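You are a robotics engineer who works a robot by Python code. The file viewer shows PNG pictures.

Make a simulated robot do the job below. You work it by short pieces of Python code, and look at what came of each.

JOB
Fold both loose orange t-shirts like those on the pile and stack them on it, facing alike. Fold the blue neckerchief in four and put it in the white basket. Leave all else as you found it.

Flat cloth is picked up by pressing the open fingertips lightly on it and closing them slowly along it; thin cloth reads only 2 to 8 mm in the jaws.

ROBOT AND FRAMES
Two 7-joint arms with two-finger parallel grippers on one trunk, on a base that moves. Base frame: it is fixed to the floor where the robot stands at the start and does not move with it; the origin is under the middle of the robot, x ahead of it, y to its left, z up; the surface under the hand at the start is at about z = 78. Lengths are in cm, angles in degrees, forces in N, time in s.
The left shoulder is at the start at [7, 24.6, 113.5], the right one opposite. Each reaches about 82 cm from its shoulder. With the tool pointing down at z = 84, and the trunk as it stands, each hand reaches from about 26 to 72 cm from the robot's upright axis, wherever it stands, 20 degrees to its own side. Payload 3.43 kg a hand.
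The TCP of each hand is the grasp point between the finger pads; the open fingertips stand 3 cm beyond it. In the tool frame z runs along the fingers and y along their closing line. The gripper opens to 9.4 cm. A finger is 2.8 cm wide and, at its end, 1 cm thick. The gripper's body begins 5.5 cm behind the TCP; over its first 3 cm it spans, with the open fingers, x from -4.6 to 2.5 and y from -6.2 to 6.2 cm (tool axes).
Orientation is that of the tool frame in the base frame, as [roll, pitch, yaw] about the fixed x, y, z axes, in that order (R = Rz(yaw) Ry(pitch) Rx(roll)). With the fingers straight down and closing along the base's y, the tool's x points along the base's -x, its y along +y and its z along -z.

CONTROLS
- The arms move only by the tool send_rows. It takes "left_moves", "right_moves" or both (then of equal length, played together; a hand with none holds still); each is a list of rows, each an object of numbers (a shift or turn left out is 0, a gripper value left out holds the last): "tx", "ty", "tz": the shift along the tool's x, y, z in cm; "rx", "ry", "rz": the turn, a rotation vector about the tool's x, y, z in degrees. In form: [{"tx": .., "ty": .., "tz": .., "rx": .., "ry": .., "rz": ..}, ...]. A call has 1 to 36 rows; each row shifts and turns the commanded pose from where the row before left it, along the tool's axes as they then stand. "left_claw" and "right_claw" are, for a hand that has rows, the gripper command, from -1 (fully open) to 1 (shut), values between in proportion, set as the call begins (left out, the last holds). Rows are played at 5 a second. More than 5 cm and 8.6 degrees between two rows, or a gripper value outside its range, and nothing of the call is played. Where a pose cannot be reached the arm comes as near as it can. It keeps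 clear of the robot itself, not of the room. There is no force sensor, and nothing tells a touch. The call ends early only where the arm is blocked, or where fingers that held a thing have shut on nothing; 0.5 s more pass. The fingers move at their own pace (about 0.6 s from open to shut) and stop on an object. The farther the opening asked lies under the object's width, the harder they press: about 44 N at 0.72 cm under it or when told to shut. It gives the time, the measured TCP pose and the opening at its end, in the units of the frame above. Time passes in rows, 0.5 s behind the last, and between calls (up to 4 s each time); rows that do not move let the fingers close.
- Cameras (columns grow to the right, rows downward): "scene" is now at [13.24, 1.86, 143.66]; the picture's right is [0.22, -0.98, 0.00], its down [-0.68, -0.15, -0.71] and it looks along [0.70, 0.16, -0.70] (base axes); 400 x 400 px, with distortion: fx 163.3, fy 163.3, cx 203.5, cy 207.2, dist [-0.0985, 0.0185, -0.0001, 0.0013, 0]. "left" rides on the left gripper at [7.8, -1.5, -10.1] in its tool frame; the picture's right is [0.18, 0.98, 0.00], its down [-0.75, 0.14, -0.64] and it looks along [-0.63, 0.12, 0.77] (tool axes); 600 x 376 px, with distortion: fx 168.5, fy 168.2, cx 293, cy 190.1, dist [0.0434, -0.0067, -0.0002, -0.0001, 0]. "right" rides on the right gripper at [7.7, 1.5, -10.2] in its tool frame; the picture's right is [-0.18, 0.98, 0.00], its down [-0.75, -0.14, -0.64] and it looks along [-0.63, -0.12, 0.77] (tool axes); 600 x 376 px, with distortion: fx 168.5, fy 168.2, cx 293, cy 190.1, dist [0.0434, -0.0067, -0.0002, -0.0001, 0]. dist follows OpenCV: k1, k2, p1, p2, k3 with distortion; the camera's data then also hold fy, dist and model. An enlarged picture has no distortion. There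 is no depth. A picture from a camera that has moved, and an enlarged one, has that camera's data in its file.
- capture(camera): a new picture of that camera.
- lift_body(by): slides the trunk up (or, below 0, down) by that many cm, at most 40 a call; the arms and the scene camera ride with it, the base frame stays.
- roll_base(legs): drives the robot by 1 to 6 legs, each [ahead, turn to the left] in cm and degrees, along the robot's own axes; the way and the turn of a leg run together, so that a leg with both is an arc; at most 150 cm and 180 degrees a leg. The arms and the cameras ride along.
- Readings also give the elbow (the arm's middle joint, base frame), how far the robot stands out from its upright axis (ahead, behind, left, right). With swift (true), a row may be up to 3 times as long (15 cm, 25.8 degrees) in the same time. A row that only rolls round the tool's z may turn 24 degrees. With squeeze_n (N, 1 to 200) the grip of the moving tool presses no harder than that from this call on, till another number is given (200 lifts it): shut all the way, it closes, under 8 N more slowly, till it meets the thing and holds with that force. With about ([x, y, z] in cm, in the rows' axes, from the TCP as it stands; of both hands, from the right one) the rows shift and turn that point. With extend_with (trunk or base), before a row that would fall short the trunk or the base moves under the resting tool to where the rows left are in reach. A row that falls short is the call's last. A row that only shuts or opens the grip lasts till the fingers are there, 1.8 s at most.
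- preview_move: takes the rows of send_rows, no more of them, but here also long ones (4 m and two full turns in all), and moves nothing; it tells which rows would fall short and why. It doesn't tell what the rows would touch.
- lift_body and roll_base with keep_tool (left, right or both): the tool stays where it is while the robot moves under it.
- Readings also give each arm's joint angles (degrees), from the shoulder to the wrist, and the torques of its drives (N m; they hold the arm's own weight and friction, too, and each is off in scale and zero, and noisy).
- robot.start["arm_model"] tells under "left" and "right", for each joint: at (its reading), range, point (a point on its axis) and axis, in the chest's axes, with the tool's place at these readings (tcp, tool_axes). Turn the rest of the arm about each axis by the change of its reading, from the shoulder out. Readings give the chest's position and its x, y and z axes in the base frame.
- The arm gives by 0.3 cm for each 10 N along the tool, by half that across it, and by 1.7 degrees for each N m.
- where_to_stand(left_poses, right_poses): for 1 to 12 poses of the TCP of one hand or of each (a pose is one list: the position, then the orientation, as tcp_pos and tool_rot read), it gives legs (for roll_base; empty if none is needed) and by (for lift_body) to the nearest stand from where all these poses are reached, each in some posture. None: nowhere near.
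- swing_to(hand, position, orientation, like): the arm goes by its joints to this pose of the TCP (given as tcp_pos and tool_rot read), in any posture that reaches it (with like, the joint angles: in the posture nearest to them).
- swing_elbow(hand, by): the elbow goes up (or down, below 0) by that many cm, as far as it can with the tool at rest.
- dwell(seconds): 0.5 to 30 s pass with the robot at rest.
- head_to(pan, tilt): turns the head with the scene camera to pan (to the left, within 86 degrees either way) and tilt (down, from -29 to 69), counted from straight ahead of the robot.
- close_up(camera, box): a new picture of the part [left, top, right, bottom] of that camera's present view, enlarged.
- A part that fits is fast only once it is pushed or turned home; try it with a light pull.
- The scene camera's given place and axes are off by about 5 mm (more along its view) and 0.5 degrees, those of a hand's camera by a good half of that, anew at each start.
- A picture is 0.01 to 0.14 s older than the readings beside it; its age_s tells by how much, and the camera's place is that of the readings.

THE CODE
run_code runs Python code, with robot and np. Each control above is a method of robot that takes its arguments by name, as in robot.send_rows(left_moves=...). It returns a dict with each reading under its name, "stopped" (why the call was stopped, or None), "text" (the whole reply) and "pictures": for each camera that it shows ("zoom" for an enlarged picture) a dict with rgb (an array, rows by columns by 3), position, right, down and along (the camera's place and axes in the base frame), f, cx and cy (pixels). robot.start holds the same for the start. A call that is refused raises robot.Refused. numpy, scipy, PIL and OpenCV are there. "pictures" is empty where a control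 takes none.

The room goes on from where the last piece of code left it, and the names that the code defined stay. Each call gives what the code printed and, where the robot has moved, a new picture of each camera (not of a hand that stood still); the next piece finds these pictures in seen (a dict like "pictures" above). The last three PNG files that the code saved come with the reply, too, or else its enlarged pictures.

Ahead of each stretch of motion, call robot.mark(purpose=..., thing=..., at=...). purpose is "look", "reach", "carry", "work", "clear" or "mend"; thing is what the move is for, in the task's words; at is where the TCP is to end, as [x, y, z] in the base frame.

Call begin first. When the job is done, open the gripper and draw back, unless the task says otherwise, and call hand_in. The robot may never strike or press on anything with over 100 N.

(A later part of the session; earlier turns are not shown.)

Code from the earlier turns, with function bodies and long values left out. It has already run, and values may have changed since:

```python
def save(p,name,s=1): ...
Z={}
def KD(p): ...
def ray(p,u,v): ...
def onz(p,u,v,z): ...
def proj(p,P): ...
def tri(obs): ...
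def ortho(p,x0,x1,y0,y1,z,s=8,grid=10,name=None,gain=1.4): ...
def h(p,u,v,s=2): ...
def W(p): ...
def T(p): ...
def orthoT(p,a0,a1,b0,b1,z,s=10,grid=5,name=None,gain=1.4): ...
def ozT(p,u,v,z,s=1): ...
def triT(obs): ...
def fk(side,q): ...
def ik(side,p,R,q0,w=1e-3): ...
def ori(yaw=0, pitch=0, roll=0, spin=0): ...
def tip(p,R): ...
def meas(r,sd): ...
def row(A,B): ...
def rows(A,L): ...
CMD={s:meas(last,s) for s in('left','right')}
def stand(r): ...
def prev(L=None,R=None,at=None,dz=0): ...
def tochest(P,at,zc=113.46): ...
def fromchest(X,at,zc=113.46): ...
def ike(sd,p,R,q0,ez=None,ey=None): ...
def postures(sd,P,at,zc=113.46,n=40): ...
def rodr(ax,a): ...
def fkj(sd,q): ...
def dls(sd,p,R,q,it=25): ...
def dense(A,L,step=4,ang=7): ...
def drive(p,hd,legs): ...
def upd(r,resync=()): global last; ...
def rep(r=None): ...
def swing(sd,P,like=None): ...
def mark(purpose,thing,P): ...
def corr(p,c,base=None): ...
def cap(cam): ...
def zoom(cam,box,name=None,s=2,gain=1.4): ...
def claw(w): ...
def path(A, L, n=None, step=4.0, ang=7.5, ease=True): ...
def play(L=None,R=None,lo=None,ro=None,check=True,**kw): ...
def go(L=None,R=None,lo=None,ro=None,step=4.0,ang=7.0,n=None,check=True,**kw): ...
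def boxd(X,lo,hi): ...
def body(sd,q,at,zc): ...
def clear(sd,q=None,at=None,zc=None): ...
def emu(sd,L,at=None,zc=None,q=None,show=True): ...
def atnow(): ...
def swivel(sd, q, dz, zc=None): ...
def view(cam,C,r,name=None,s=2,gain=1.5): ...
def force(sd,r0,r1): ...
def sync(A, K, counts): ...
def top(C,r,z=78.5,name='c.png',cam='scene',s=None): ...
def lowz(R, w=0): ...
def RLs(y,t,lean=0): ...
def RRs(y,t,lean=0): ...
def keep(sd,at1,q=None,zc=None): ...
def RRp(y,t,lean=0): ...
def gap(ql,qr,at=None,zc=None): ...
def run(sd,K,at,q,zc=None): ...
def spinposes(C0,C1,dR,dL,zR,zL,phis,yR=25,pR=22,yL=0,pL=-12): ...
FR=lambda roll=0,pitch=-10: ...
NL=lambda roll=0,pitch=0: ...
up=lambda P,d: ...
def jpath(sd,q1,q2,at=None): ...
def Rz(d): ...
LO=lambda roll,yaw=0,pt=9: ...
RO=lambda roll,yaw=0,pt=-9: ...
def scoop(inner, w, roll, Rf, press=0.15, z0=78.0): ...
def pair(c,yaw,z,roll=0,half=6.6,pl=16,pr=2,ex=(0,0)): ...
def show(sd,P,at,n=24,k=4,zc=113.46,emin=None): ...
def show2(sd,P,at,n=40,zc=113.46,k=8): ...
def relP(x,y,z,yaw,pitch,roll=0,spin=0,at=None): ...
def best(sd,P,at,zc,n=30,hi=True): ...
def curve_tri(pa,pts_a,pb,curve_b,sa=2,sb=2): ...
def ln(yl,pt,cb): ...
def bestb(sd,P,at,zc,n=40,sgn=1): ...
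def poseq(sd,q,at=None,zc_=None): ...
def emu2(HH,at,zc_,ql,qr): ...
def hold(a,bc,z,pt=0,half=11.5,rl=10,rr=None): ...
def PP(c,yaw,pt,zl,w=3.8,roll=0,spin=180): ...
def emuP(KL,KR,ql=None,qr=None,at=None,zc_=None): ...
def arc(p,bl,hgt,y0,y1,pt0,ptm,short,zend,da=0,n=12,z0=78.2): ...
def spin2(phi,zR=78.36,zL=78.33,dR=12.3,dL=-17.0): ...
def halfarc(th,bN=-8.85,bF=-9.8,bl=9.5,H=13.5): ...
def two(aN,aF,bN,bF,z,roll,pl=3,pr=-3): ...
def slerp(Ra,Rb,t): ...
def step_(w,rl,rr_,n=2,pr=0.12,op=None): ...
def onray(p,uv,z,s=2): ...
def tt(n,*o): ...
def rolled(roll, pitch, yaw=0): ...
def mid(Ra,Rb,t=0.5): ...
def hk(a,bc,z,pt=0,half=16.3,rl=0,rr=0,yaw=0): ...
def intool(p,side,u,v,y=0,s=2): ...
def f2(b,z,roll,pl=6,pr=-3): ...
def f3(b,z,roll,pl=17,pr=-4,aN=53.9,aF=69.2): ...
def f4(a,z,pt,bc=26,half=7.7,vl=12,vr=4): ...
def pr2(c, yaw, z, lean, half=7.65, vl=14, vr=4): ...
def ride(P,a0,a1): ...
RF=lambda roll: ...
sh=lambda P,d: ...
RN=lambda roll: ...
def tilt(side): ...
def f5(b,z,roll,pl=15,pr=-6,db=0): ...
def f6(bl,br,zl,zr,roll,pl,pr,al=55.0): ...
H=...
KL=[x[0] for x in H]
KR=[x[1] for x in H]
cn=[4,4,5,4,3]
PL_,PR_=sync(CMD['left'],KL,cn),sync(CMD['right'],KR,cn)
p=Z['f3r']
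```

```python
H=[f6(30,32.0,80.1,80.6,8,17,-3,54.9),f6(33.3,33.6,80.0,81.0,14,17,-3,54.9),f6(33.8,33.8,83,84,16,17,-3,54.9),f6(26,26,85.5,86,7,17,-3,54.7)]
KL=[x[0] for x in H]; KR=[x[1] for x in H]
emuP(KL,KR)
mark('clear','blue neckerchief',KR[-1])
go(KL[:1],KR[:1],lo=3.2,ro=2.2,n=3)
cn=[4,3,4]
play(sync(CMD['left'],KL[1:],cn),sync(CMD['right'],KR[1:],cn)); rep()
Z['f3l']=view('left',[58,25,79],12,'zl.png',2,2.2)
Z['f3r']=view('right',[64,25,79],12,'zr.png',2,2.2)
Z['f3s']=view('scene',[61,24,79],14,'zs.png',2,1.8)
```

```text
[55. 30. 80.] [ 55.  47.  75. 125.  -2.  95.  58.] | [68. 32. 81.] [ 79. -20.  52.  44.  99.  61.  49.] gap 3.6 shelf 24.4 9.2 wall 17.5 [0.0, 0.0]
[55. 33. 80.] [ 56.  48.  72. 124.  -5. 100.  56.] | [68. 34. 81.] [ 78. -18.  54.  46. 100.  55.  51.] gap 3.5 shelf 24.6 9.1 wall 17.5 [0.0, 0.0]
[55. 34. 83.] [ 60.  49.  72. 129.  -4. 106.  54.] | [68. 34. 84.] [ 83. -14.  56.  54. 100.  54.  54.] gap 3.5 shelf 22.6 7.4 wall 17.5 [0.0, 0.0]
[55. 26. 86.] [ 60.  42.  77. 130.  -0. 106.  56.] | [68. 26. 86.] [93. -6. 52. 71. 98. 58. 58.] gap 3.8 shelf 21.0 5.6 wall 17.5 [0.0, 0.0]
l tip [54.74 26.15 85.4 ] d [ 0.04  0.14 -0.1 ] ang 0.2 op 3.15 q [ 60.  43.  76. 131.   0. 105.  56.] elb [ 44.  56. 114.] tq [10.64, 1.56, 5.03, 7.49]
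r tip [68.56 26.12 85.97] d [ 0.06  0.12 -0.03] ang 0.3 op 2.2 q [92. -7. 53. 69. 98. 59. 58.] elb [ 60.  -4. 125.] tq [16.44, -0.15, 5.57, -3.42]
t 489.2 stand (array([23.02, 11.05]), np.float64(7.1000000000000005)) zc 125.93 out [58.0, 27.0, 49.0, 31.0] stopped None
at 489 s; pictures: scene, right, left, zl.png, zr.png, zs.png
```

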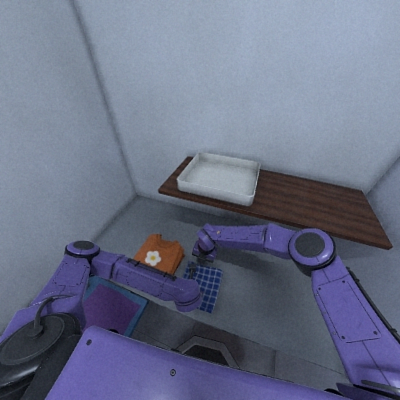

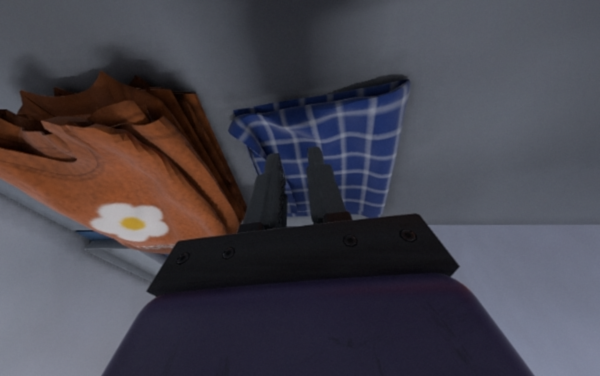

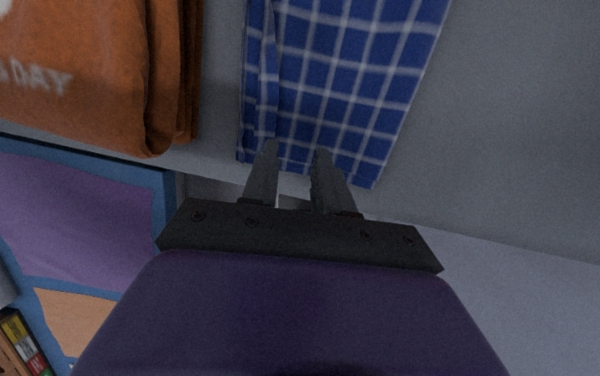

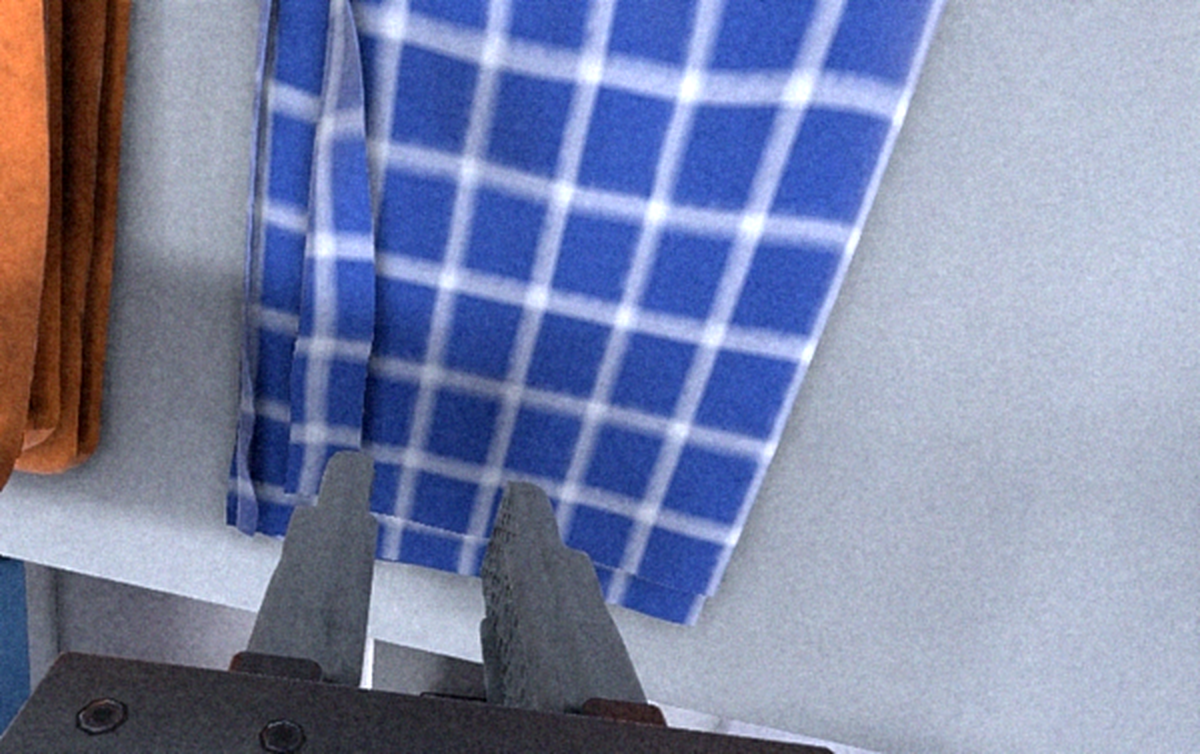

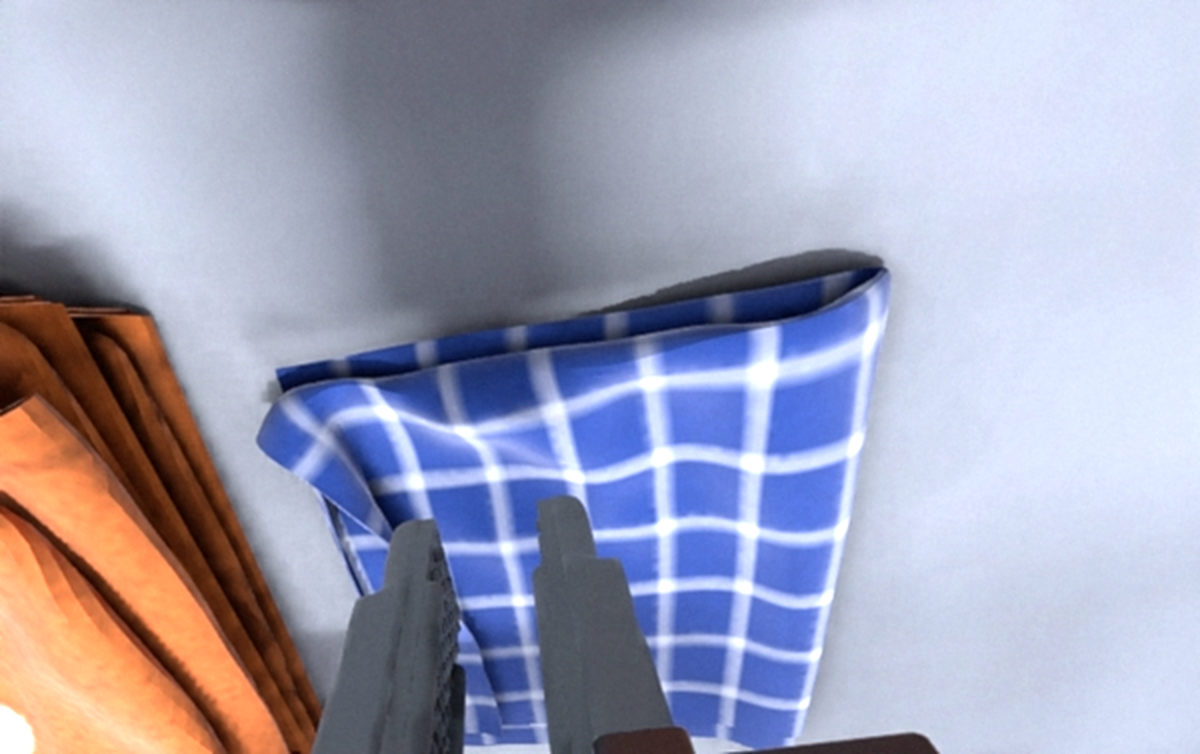

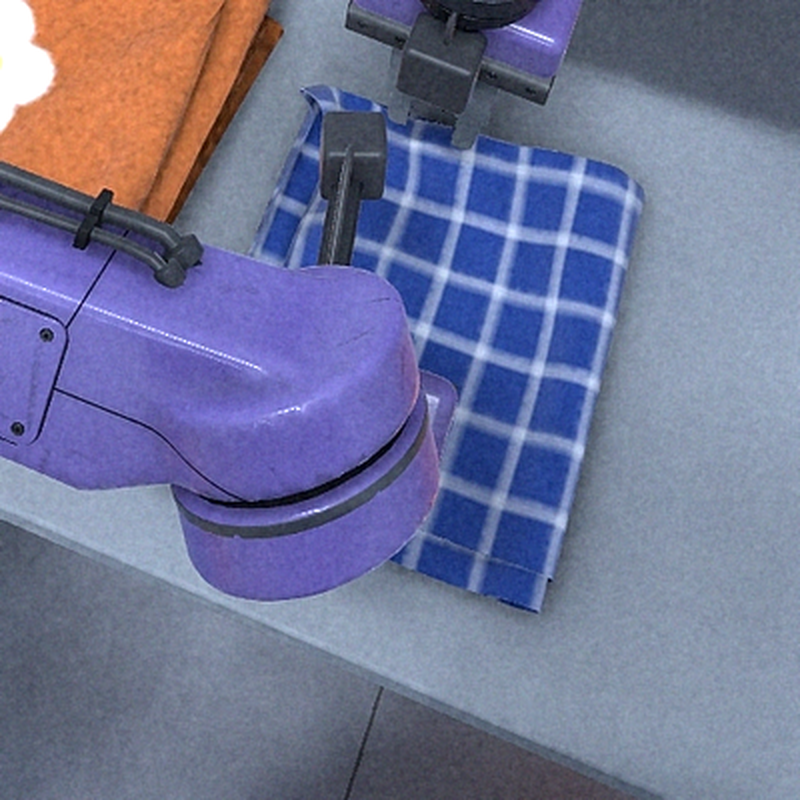

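```python
p=Z['f3l']; pr_=Z['f3r']
for z in (78.8,79.8): print(z,'edge',[np.round(ozT(p,u,v,z,2)[:2],1).tolist() for u,v in ((358,440),(372,300),(368,140),(348,10))],'fold',[np.round(ozT(p,u,v,z,2)[:2],1).tolist() for u,v in ((290,490),(303,290),(330,20))])
tt('flap near corner',(p,356,505),(pr_,503,735))
tt('edge s1',(p,360,435),(pr_,497,707))
tt('edge s2',(p,368,348),(pr_,487,672))
tt('far corner',(pr_,257,438),(Z['f3s'],302,90))
tt('crease far',(pr_,888,272),(Z['f3s'],632,176))
tt('crease near',(p,712,596),(Z['f3s'],551,580))
tt('crease inner near',(p,693,625),(Z['f3s'],540,612))
for (u,v),(u2,v2),(u3,v3) in (((792,88),(745,530),(556,308)),((752,224),(740,587),(541,367)),((680,428),(729,692),(512,503))):
    tt('hump',(p,u,v),(pr_,u2,v2),(Z['f3s'],u3,v3))
```

```text
78.8 edge [[55.4, 29.3], [59.8, 29.6], [64.0, 30.4], [66.7, 31.5]] fold [[53.1, 31.5], [59.6, 31.8], [66.4, 31.9]]
79.8 edge [[55.5, 29.1], [59.7, 29.4], [63.7, 30.2], [66.3, 31.2]] fold [[53.3, 31.2], [59.6, 31.6], [66.0, 31.7]]
flap near corner [53.1 29.1 78.8] [0.1 0.1]
edge s1 [55.6 29.1 79.1] [0.1 0.1]
edge s2 [58.3 29.1 79.4] [0.21 0.21]
far corner [70.1 34.7 79.3] [0.01 0.01]
crease far [71.7 16.2 79.2] [0.4 0.4]
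crease near [52.8 15.3 79.3] [0.05 0.05]
crease inner near [51.5 15.4 79.1] [0.02 0.02]
hump [65.1 18.8 80.1] [1.66 0.09 1.61]
hump [62.4 18.6 79.4] [1.55 0.17 1.45]
hump [56.5 18.3 78.8] [1.67 0.57 1.38]
at 489 s; pictures: none, as the robot has not moved
```

```python
def st(a,b,zl,roll,pl=11): R=ori(0,pl,roll,180); return tip([a,b,zl+1.1*abs(R[2,0])+1.0*abs(R[2,1])],R)
KL=[st(56,25.3,81.3,2,14),st(57.2,26.8,78.6,-3),st(57.3,31,78.55,0),st(57.3,34.3,78.5,10),st(57,34.6,82,13),st(55.5,26,85,4,15)]
RR=tip([68.6,16.3,84],ori(0,-5,0,180))
KR=[tip([68.6,20,85.5],ori(0,-5,3,180)),tip([68.6,16.8,84.3],ori(0,-5,0,180))]+[RR]*4
emuP(KL,KR)
cn=[3,3,5,4,3,4]
mark('mend','blue neckerchief',KL[3])
play(sync(CMD['left'],KL,cn),sync(CMD['right'],KR,cn),lo=0.4,ro=4.2); rep()
Z['f3l']=view('left',[58,25,79],12,'zl.png',2,2.2)
Z['f3r']=view('right',[64,24,79],12,'zr.png',2,2.2)
Z['f3s']=view('scene',[61,24,79],14,'zs.png',2,1.8)
```

```text
[56. 25. 82.] [ 54.  43.  80. 123.   6.  93.  56.] | [69. 20. 86.] [95.  1. 50. 78. 97. 60. 56.] gap 1.8 shelf 22.1 4.9 wall 17.5 [0.0, 0.0]
[57. 27. 79.] [ 50.  47.  84. 118.  15.  80.  52.] | [69. 17. 84.] [96.  3. 48. 80. 96. 60. 57.] gap 3.0 shelf 23.2 5.1 wall 17.5 [0.0, 0.0]
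[57. 31. 79.] [ 51.  52.  83. 119.  15.  80.  50.] | [69. 16. 84.] [96.  3. 47. 81. 96. 60. 57.] gap 6.2 shelf 23.2 5.2 wall 17.5 [0.0, 0.0]
[57. 34. 79.] [ 55.  50.  79. 118.   9.  91.  49.] | [69. 16. 84.] [96.  3. 47. 81. 96. 60. 57.] gap 7.0 shelf 23.2 5.2 wall 17.5 [0.0, 0.0]
[57. 35. 82.] [ 60.  51.  78. 123.   8.  99.  47.] | [69. 16. 84.] [96.  3. 47. 81. 96. 60. 57.] gap 6.7 shelf 20.7 5.2 wall 17.5 [0.0, 0.0]
[56. 26. 85.] [ 58.  44.  80. 129.   5. 101.  54.] | [69. 16. 84.] [96.  3. 47. 81. 96. 60. 57.] gap 4.7 shelf 20.1 5.2 wall 17.5 [0.0, 0.0]
l tip [55.61 26.09 85.27] d [ 0.11  0.08 -0.08] ang 0.3 op 0.36 q [ 59.  45.  80. 129.   5. 100.  55.] elb [ 44.  57. 114.] tq [11.08, 2.07, 4.86, 5.99]
r tip [68.68 16.41 83.96] d [ 0.08  0.11 -0.04] ang 0.1 op 4.22 q [96.  2. 47. 80. 97. 60. 56.] elb [ 62.  -8. 127.] tq [16.84, 0.95, 5.38, -2.73]
t 494.2 stand (array([23.02, 11.05]), np.float64(7.1000000000000005)) zc 125.98 out [58.0, 27.0, 50.0, 32.0] stopped None
at 494 s; pictures: scene, right, left, zl.png, zr.png, zs.png
```

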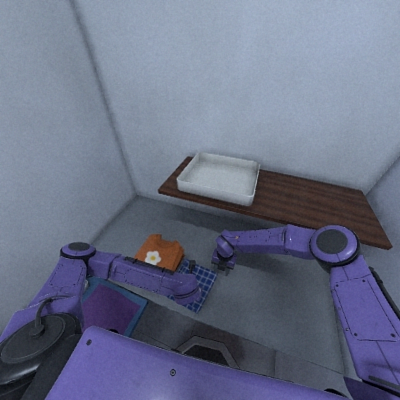

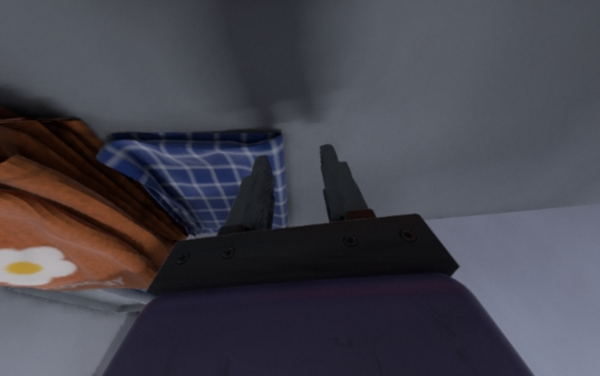

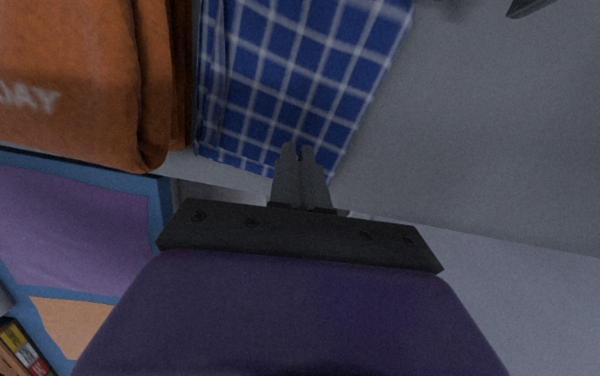

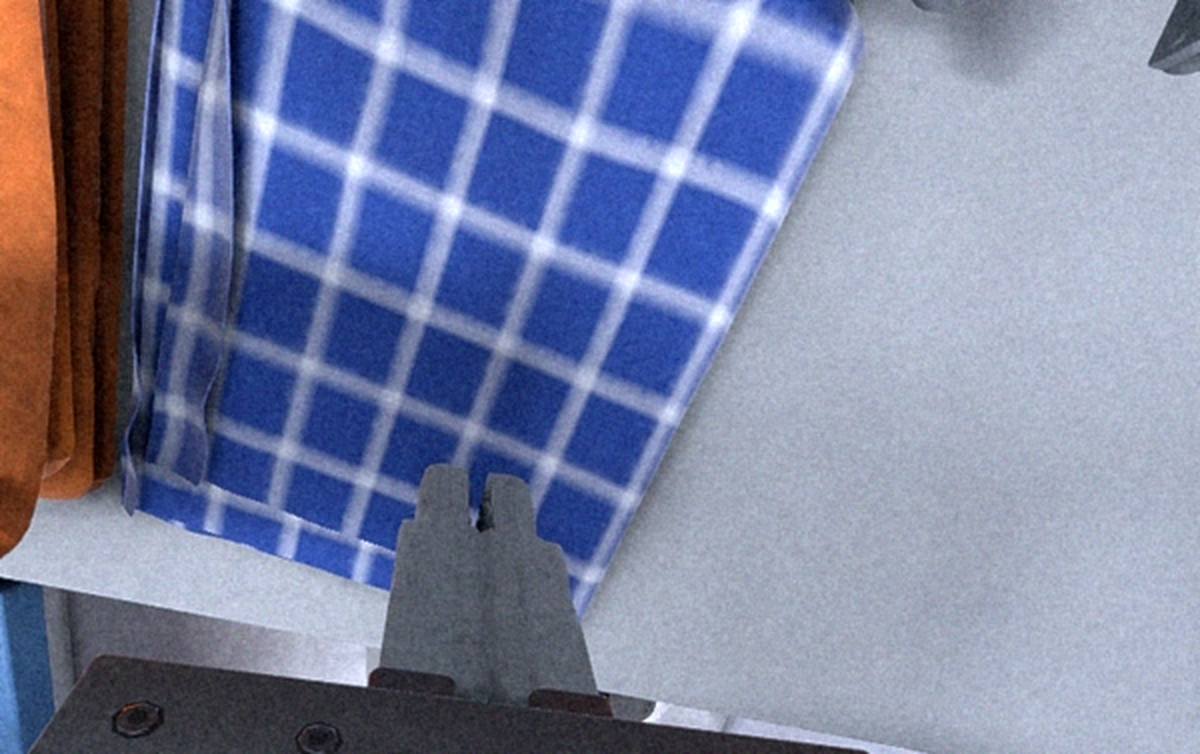

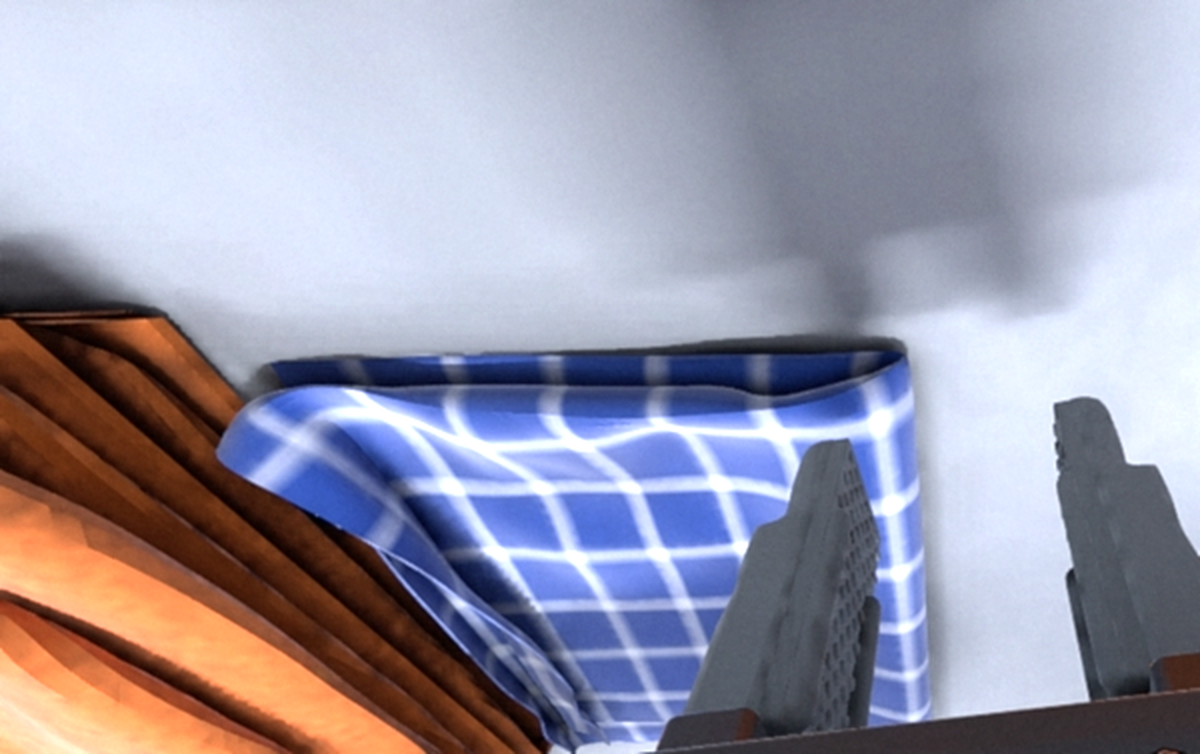

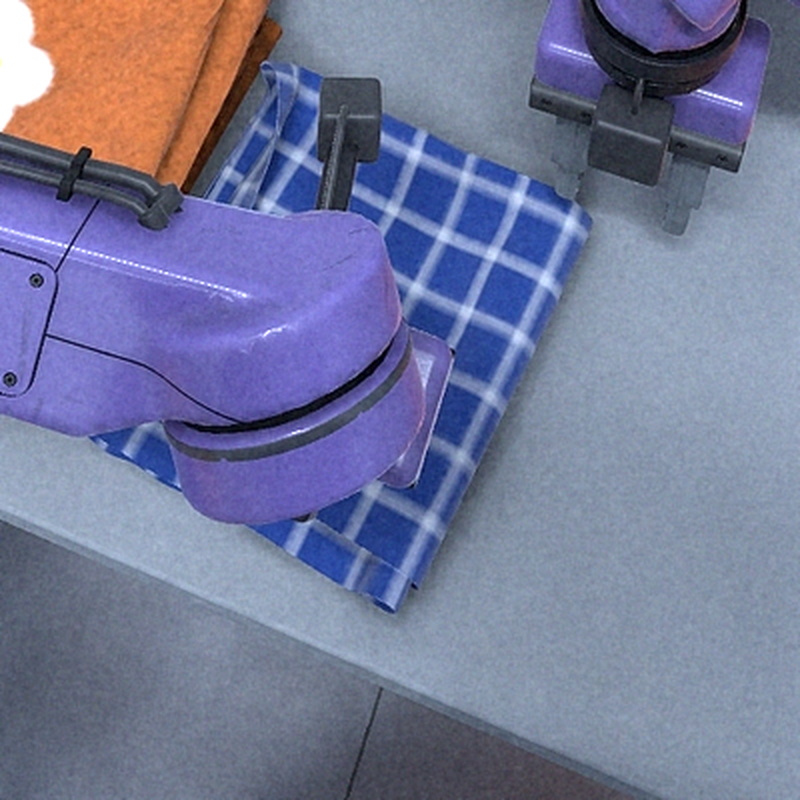

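```python
p=Z['f3l']; pr_=Z['f3r']; s_=Z['f3s']
for z in (78.8,79.8): print(z,'edge',[np.round(ozT(p,u,v,z,2)[:2],1).tolist() for u,v in ((200,485),(210,410),(232,250),(232,90))],'fold',[np.round(ozT(p,u,v,z,2)[:2],1).tolist() for u,v in ((145,465),(170,300),(205,60))])
print('left edge',[np.round(ozT(p,u,v,78.8,2)[:2],1).tolist() for u,v in ((127,512),(132,300),(152,50))],'pile',[np.round(ozT(p,u,v,78.8,2)[:2],1).tolist() for u,v in ((115,470),(122,250),(128,30))])
print('crease',[np.round(ozT(p,u,v,79.1,2)[:2],1).tolist() for u,v in ((585,612),(680,418),(785,200),(860,45))])
print('scene',[np.round(ozT(s_,u,v,z,2)[:2],1).tolist() for u,v,z in ((396,613,79),(416,588,79),(592,222,79.3),(265,63,80.5),(92,437,78.4))])
print('far',[np.round(ozT(pr_,u,v,z,2)[:2],1).tolist() for u,v,z in ((270,364,78.5),(905,352,79.2),(928,600,79))])
tt('flap corner',(p,200,485),(pr_,608,745))
tt('flap s1',(p,208,418),(pr_,603,715))
tt('x',(p,485,95),(pr_,657,553),(s_,430,232))
zz=view('left',[58,35,79],6,'zl.png',2,2.4)
```

```text
78.8 edge [[53.2, 35.6], [55.9, 35.3], [60.8, 34.7], [64.7, 34.8]] fold [[53.6, 37.6], [59.1, 36.7], [65.2, 35.6]]
79.8 edge [[53.5, 35.2], [56.1, 34.9], [60.7, 34.3], [64.5, 34.5]] fold [[53.8, 37.1], [59.1, 36.2], [64.9, 35.2]]
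left edge [[51.7, 38.3], [58.8, 37.9], [65.2, 37.1]] pile [[53.2, 38.7], [60.2, 38.1], [65.5, 37.7]]
crease [[51.3, 20.6], [58.8, 19.5], [65.2, 18.6], [68.8, 18.1]]
scene [[49.4, 21.3], [50.6, 20.8], [68.4, 17.8], [70.4, 36.9], [51.3, 37.3]]
far [[72.4, 35.2], [69.8, 17.5], [59.9, 18.9]]
flap corner [53.5 35.4 79.5] [0.12 0.12]
flap s1 [55.6 35.  79.3] [0.23 0.23]
x [65.2 26.6 80.2] [1.13 0.18 1.26]
at 494 s; pictures: zl.png
```

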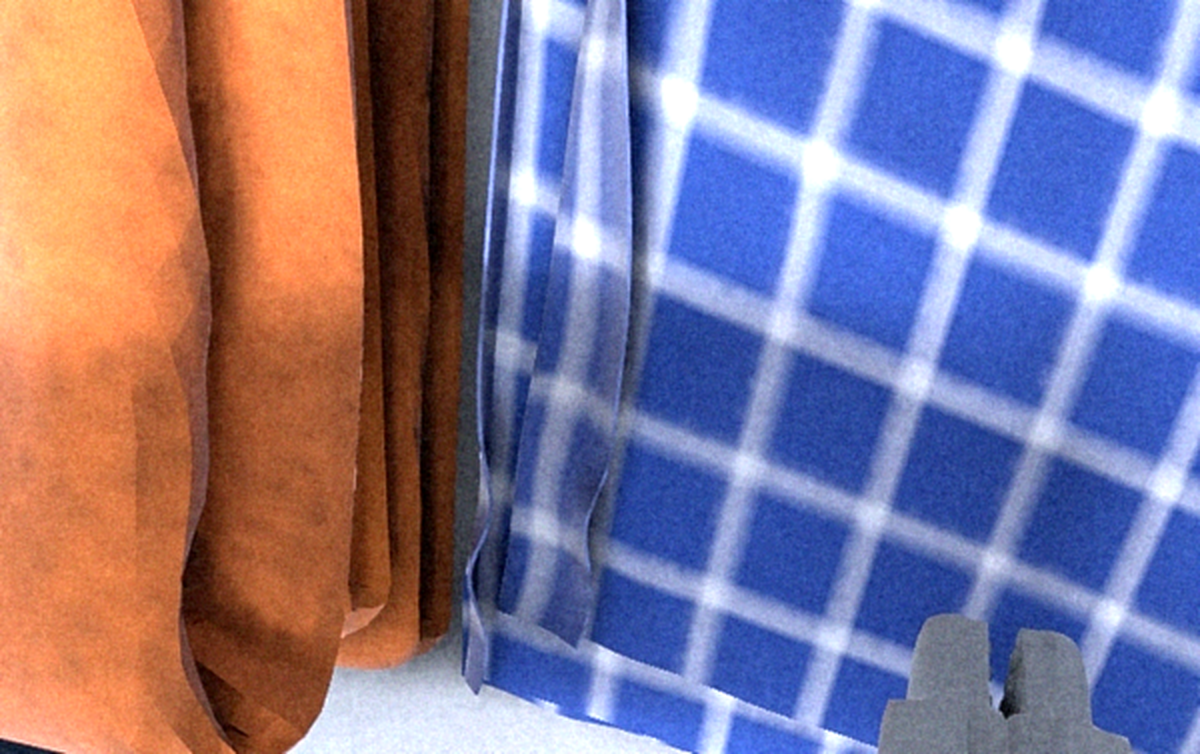

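```python
def st(a,b,zl,roll,pl=11,yaw=-8): R=ori(yaw,pl,roll,180); return tip([a,b,zl+1.1*abs(R[2,0])+1.0*abs(R[2,1])],R)
Rp=ori(-8,-3,0,180)
KL=[st(57.2,31,81.5,7,14),st(57.3,32.6,78.68,8,14)]
KR=[tip([66,21.5,82],Rp),tip([65.8,22.6,78.25],Rp)]
RE=tip([65.3,15.1,78.25],Rp)
emuP(KL+[KL[-1]],KR+[RE])
print(np.round(KL[-1][0]+KL[-1][1]@[0,-6.2,-5.5],1),np.round(KL[-1][0]+KL[-1][1]@[0,6.2,-5.5],1))
mark('mend','blue neckerchief',RE)
play(sync(CMD['left'],KL,[4,4]),sync(CMD['right'],KR,[4,4])); rep(); print(tilt('right'))
Z['f3l']=view('left',[58,33,79],7,'zl.png',2,2.4)
```

```text
[57. 31. 82.] [ 58.  51.  78. 125.   8.  89.  46.] | [66. 22. 82.] [93. -6. 47. 76. 95. 57. 72.] gap 0.1 shelf 21.3 8.1 wall 17.5 [0.0, 0.0]
[57. 33. 79.] [ 55.  51.  77. 121.   7.  85.  47.] | [66. 23. 78.] [ 86. -10.  45.  68.  95.  56.  71.] gap 0.6 shelf 23.5 9.4 wall 17.5 [0.0, 0.0]
[57. 33. 79.] [ 55.  51.  77. 121.   7.  85.  47.] | [65. 15. 78.] [92.  1. 42. 84. 91. 49. 77.] gap 6.1 shelf 23.5 8.5 wall 17.5 [0.0, 0.0]
[55.8 37.8 88.1] [54.5 25.6 86.4]
l tip [57.37 32.71 78.95] d [ 0.07  0.13 -0.13] ang 0.5 op 0.36 q [ 54.  52.  78. 120.   7.  84.  46.] elb [ 40.  59. 114.] tq [11.31, 2.32, 5.1, 6.43]
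r tip [65.89 22.66 78.35] d [0.09 0.05 0.1 ] ang 0.2 op 4.2 q [ 85. -10.  46.  66.  94.  57.  70.] elb [ 60.  -2. 122.] tq [14.26, -1.11, 3.76, -2.67]
t 496.3 stand (array([23.02, 11.05]), np.float64(7.1000000000000005)) zc 126.04 out [55.0, 27.0, 53.0, 31.0] stopped None
0.1
at 496 s; pictures: scene, right, left, zl.png
```

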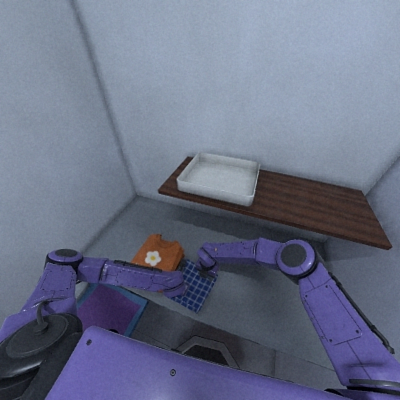

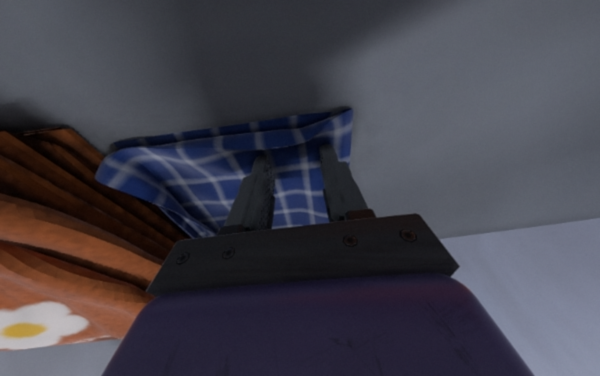

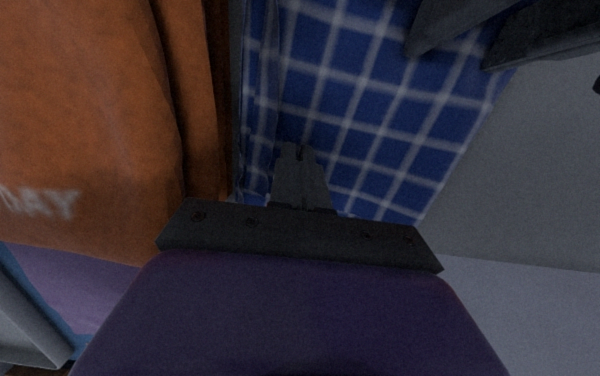

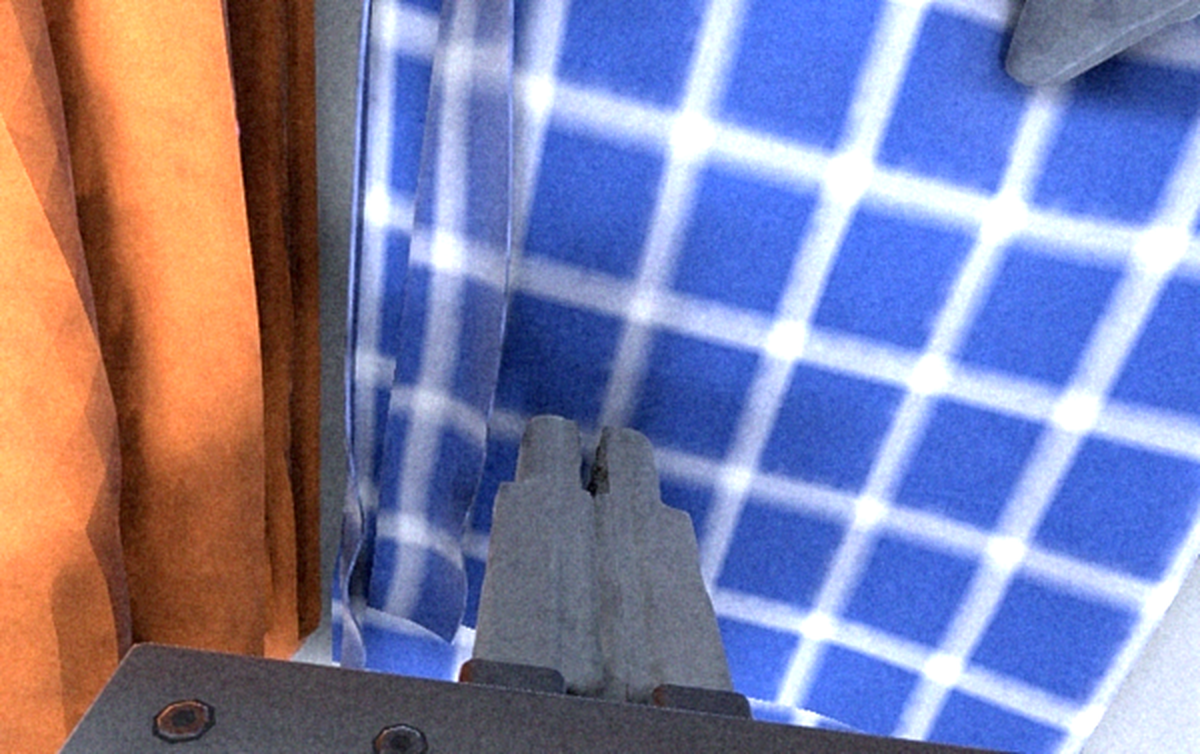

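```python
go(None,[RE],n=9); rep()
Z['f3l']=view('left',[58,28,79],10,'zl.png',2,2.4)
Z['f3r']=view('right',[64,20,79],12,'zr.png',2,2.4)
```

```text
l tip [57.39 32.7  78.96] d [ 0.09  0.13 -0.11] ang 0.6 op 0.36 q [ 54.  52.  78. 121.   7.  84.  46.] elb [ 40.  59. 114.] tq [11.54, 2.04, 4.56, 6.06]
r tip [65.4  15.26 78.33] d [0.1  0.16 0.08] ang 0.2 op 4.2 q [92.  0. 42. 83. 91. 50. 76.] elb [ 62.  -8. 125.] tq [14.53, 0.61, 3.72, -1.72]
t 498.5 stand (array([23.02, 11.05]), np.float64(7.1000000000000005)) zc 126.02 out [53.0, 27.0, 53.0, 31.0] stopped None
at 499 s; pictures: scene, right, zl.png, zr.png
```

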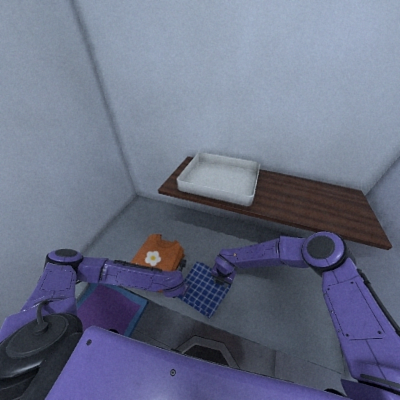

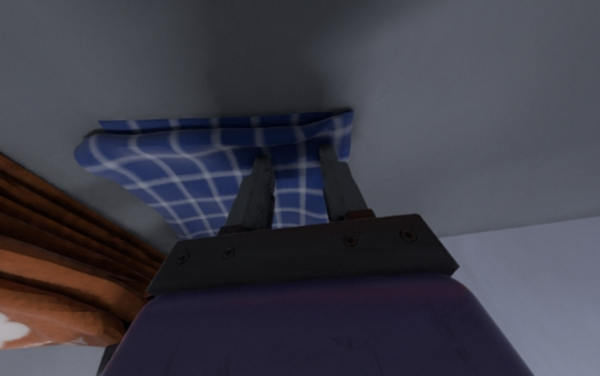

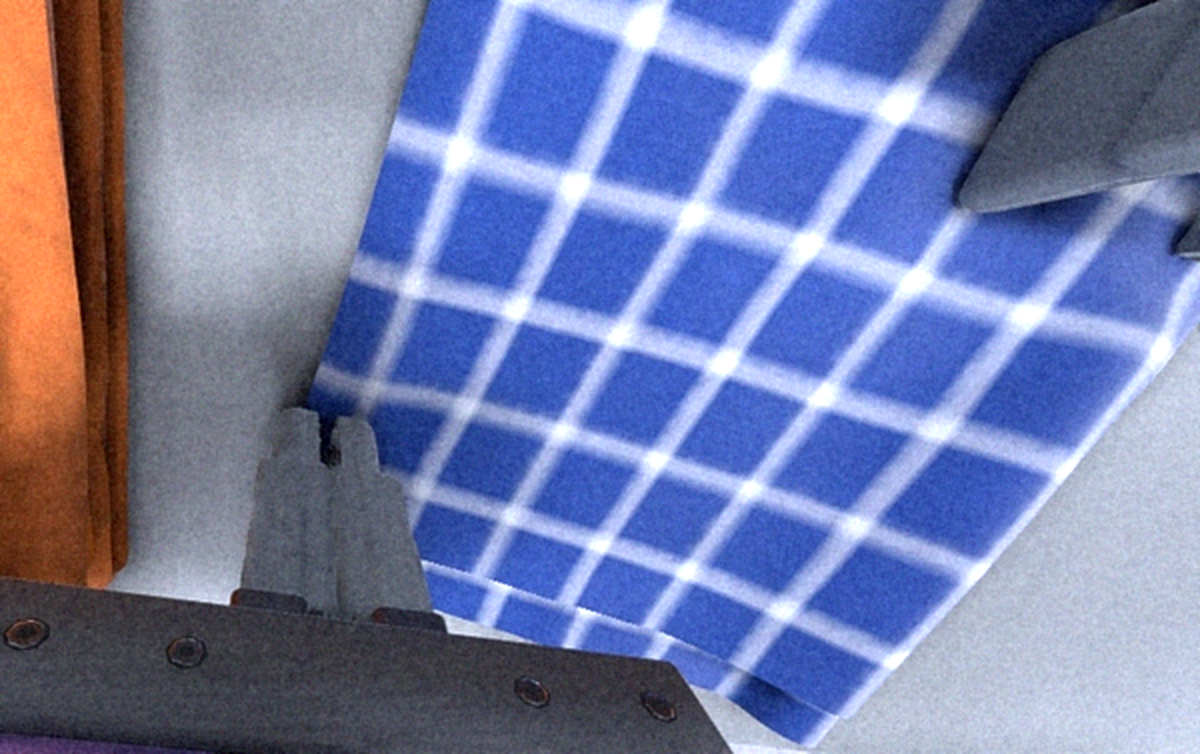

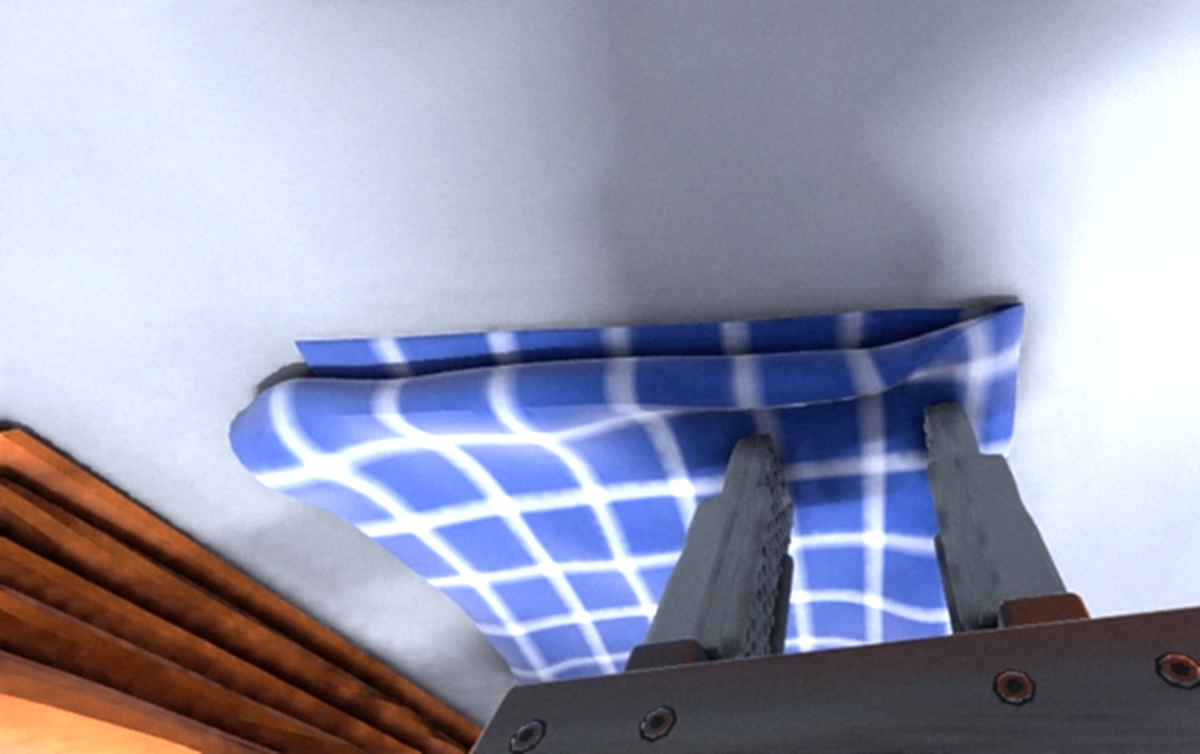

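```python
p=Z['f3l']; pr_=Z['f3r']; s_=view('scene',[61,20,79],14,'zs.png',2,1.8); Z['f3s']=s_
print('crease',[np.round(ozT(p,u,v,78.9,2)[:2],1).tolist() for u,v in ((1172,355),(1070,475),(985,572),(903,662),(848,718),(815,748))])
print('far',[np.round(ozT(pr_,u,v,z,2)[:2],1).tolist() for u,v,z in ((1022,303,78.6),(1013,440,78.8),(296,342,78.5),(230,430,79.8))])
print('left edge',[np.round(ozT(p,u,v,78.7,2)[:2],1).tolist() for u,v in ((428,0),(355,265),(310,395))])
```

```text
crease [[61.5, 12.4], [58.5, 12.7], [55.6, 13.1], [52.3, 13.6], [49.9, 14.1], [48.5, 14.5]]
far [[68.8, 10.0], [65.3, 10.6], [73.3, 26.8], [72.3, 29.0]]
left edge [[67.2, 31.1], [62.3, 32.1], [59.0, 33.0]]
at 499 s; pictures: zs.png
```

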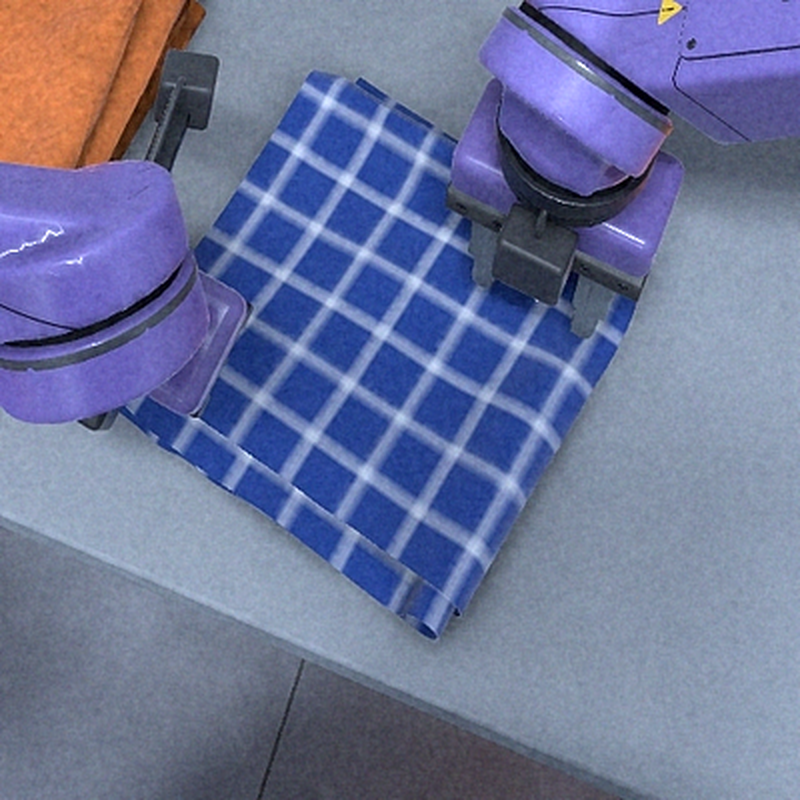

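```python
yw=-12; nn=np.array([np.sin(np.radians(12)),np.cos(np.radians(12)),0])
cN=np.array([52.4,13.6,0])+1.1*nn; cF=np.array([66.4,10.45,0])+1.1*nn
RL_,RR_=ori(yw,17,2.5,180),ori(yw,-5,2.5,180)
GL,GR=tip(cN+[0,0,78.32],RL_),tip(cF+[0,0,78.05],RR_)
KL=[st(56.8,32,82,7,14),tip([54,23,83.5],ori(-10,17,3,180)),up(GL,2.8)]
KR=[tip([65.5,14.8,80.8],ori(-9,-4,1,180)),tip([66.2,12.8,81.5],ori(-11,-5,2,180)),up(GR,3)]
emuP(KL+[GL],KR+[GR])
mark('reach','blue neckerchief',GR)
play(sync(CMD['left'],KL,[3,4,5]),sync(CMD['right'],KR,[3,4,5]),lo=3.8,ro=3.8); rep()
Z['f4l']=view('left',[53,15,78.5],5,'zl.png',2,2.4)
Z['f4r']=view('right',[66.5,12,78.5],5,'zr.png',2,2.4)
Z['f4s']=view('scene',[61,20,79],14,'zs.png',2,1.8)
for k,S in (('l',GL),('r',GR)):
    t=S[0]+3*S[1][:,2]; print(np.round(proj(Z['f4'+k],[W(t+sg*1.9*S[1][:,1]+sx*1.1*S[1][:,0]) for sg in (1,-1) for sx in (1,-1)])*2).tolist())
```

```text
[57. 32. 82.] [ 57.  53.  79. 126.   8.  89.  45.] | [66. 15. 81.] [95.  4. 43. 88. 92. 50. 76.] gap 6.8 shelf 21.2 7.9 wall 17.5 [0.0, 0.0]
[54. 23. 84.] [ 55.  41.  77. 129.  -0.  96.  52.] | [66. 13. 82.] [97.  9. 43. 91. 93. 49. 76.] gap 5.6 shelf 22.9 7.1 wall 17.5 [0.0, 0.0]
[53. 15. 81.] [ 52.  24.  75. 118.  -4. 101.  54.] | [67. 12. 81.] [96. 11. 42. 91. 93. 47. 76.] gap 4.8 shelf 25.2 7.0 wall 17.5 [0.0, 0.0]
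[53. 15. 78.] [ 49.  23.  74. 114.  -5.  96.  55.] | [67. 12. 78.] [92.  9. 41. 87. 92. 45. 76.] gap 4.8 shelf 26.3 7.4 wall 17.5 [0.0, 0.0]
l tip [52.76 14.77 81.01] d [ 0.13  0.09 -0.11] ang 0.1 op 3.76 q [ 52.  25.  75. 118.  -4. 100.  54.] elb [ 47.  48. 108.] tq [10.94, -0.3, 4.58, 7.68]
r tip [66.73 11.6  81.  ] d [ 0.11  0.07 -0.06] ang 0.3 op 3.8 q [96. 10. 43. 90. 93. 48. 75.] elb [ 62. -13. 127.] tq [16.23, -0.31, 5.32, -2.04]
t 501.5 stand (array([23.02, 11.05]), np.float64(7.1000000000000005)) zc 126.02 out [54.0, 27.0, 41.0, 35.0] stopped None
[[784.0, 396.0], [745.0, 530.0], [513.0, 348.0], [493.0, 489.0]]
[[782.0, 362.0], [796.0, 490.0], [538.0, 404.0], [570.0, 526.0]]
at 502 s; pictures: scene, right, left, zl.png, zr.png, zs.png
```

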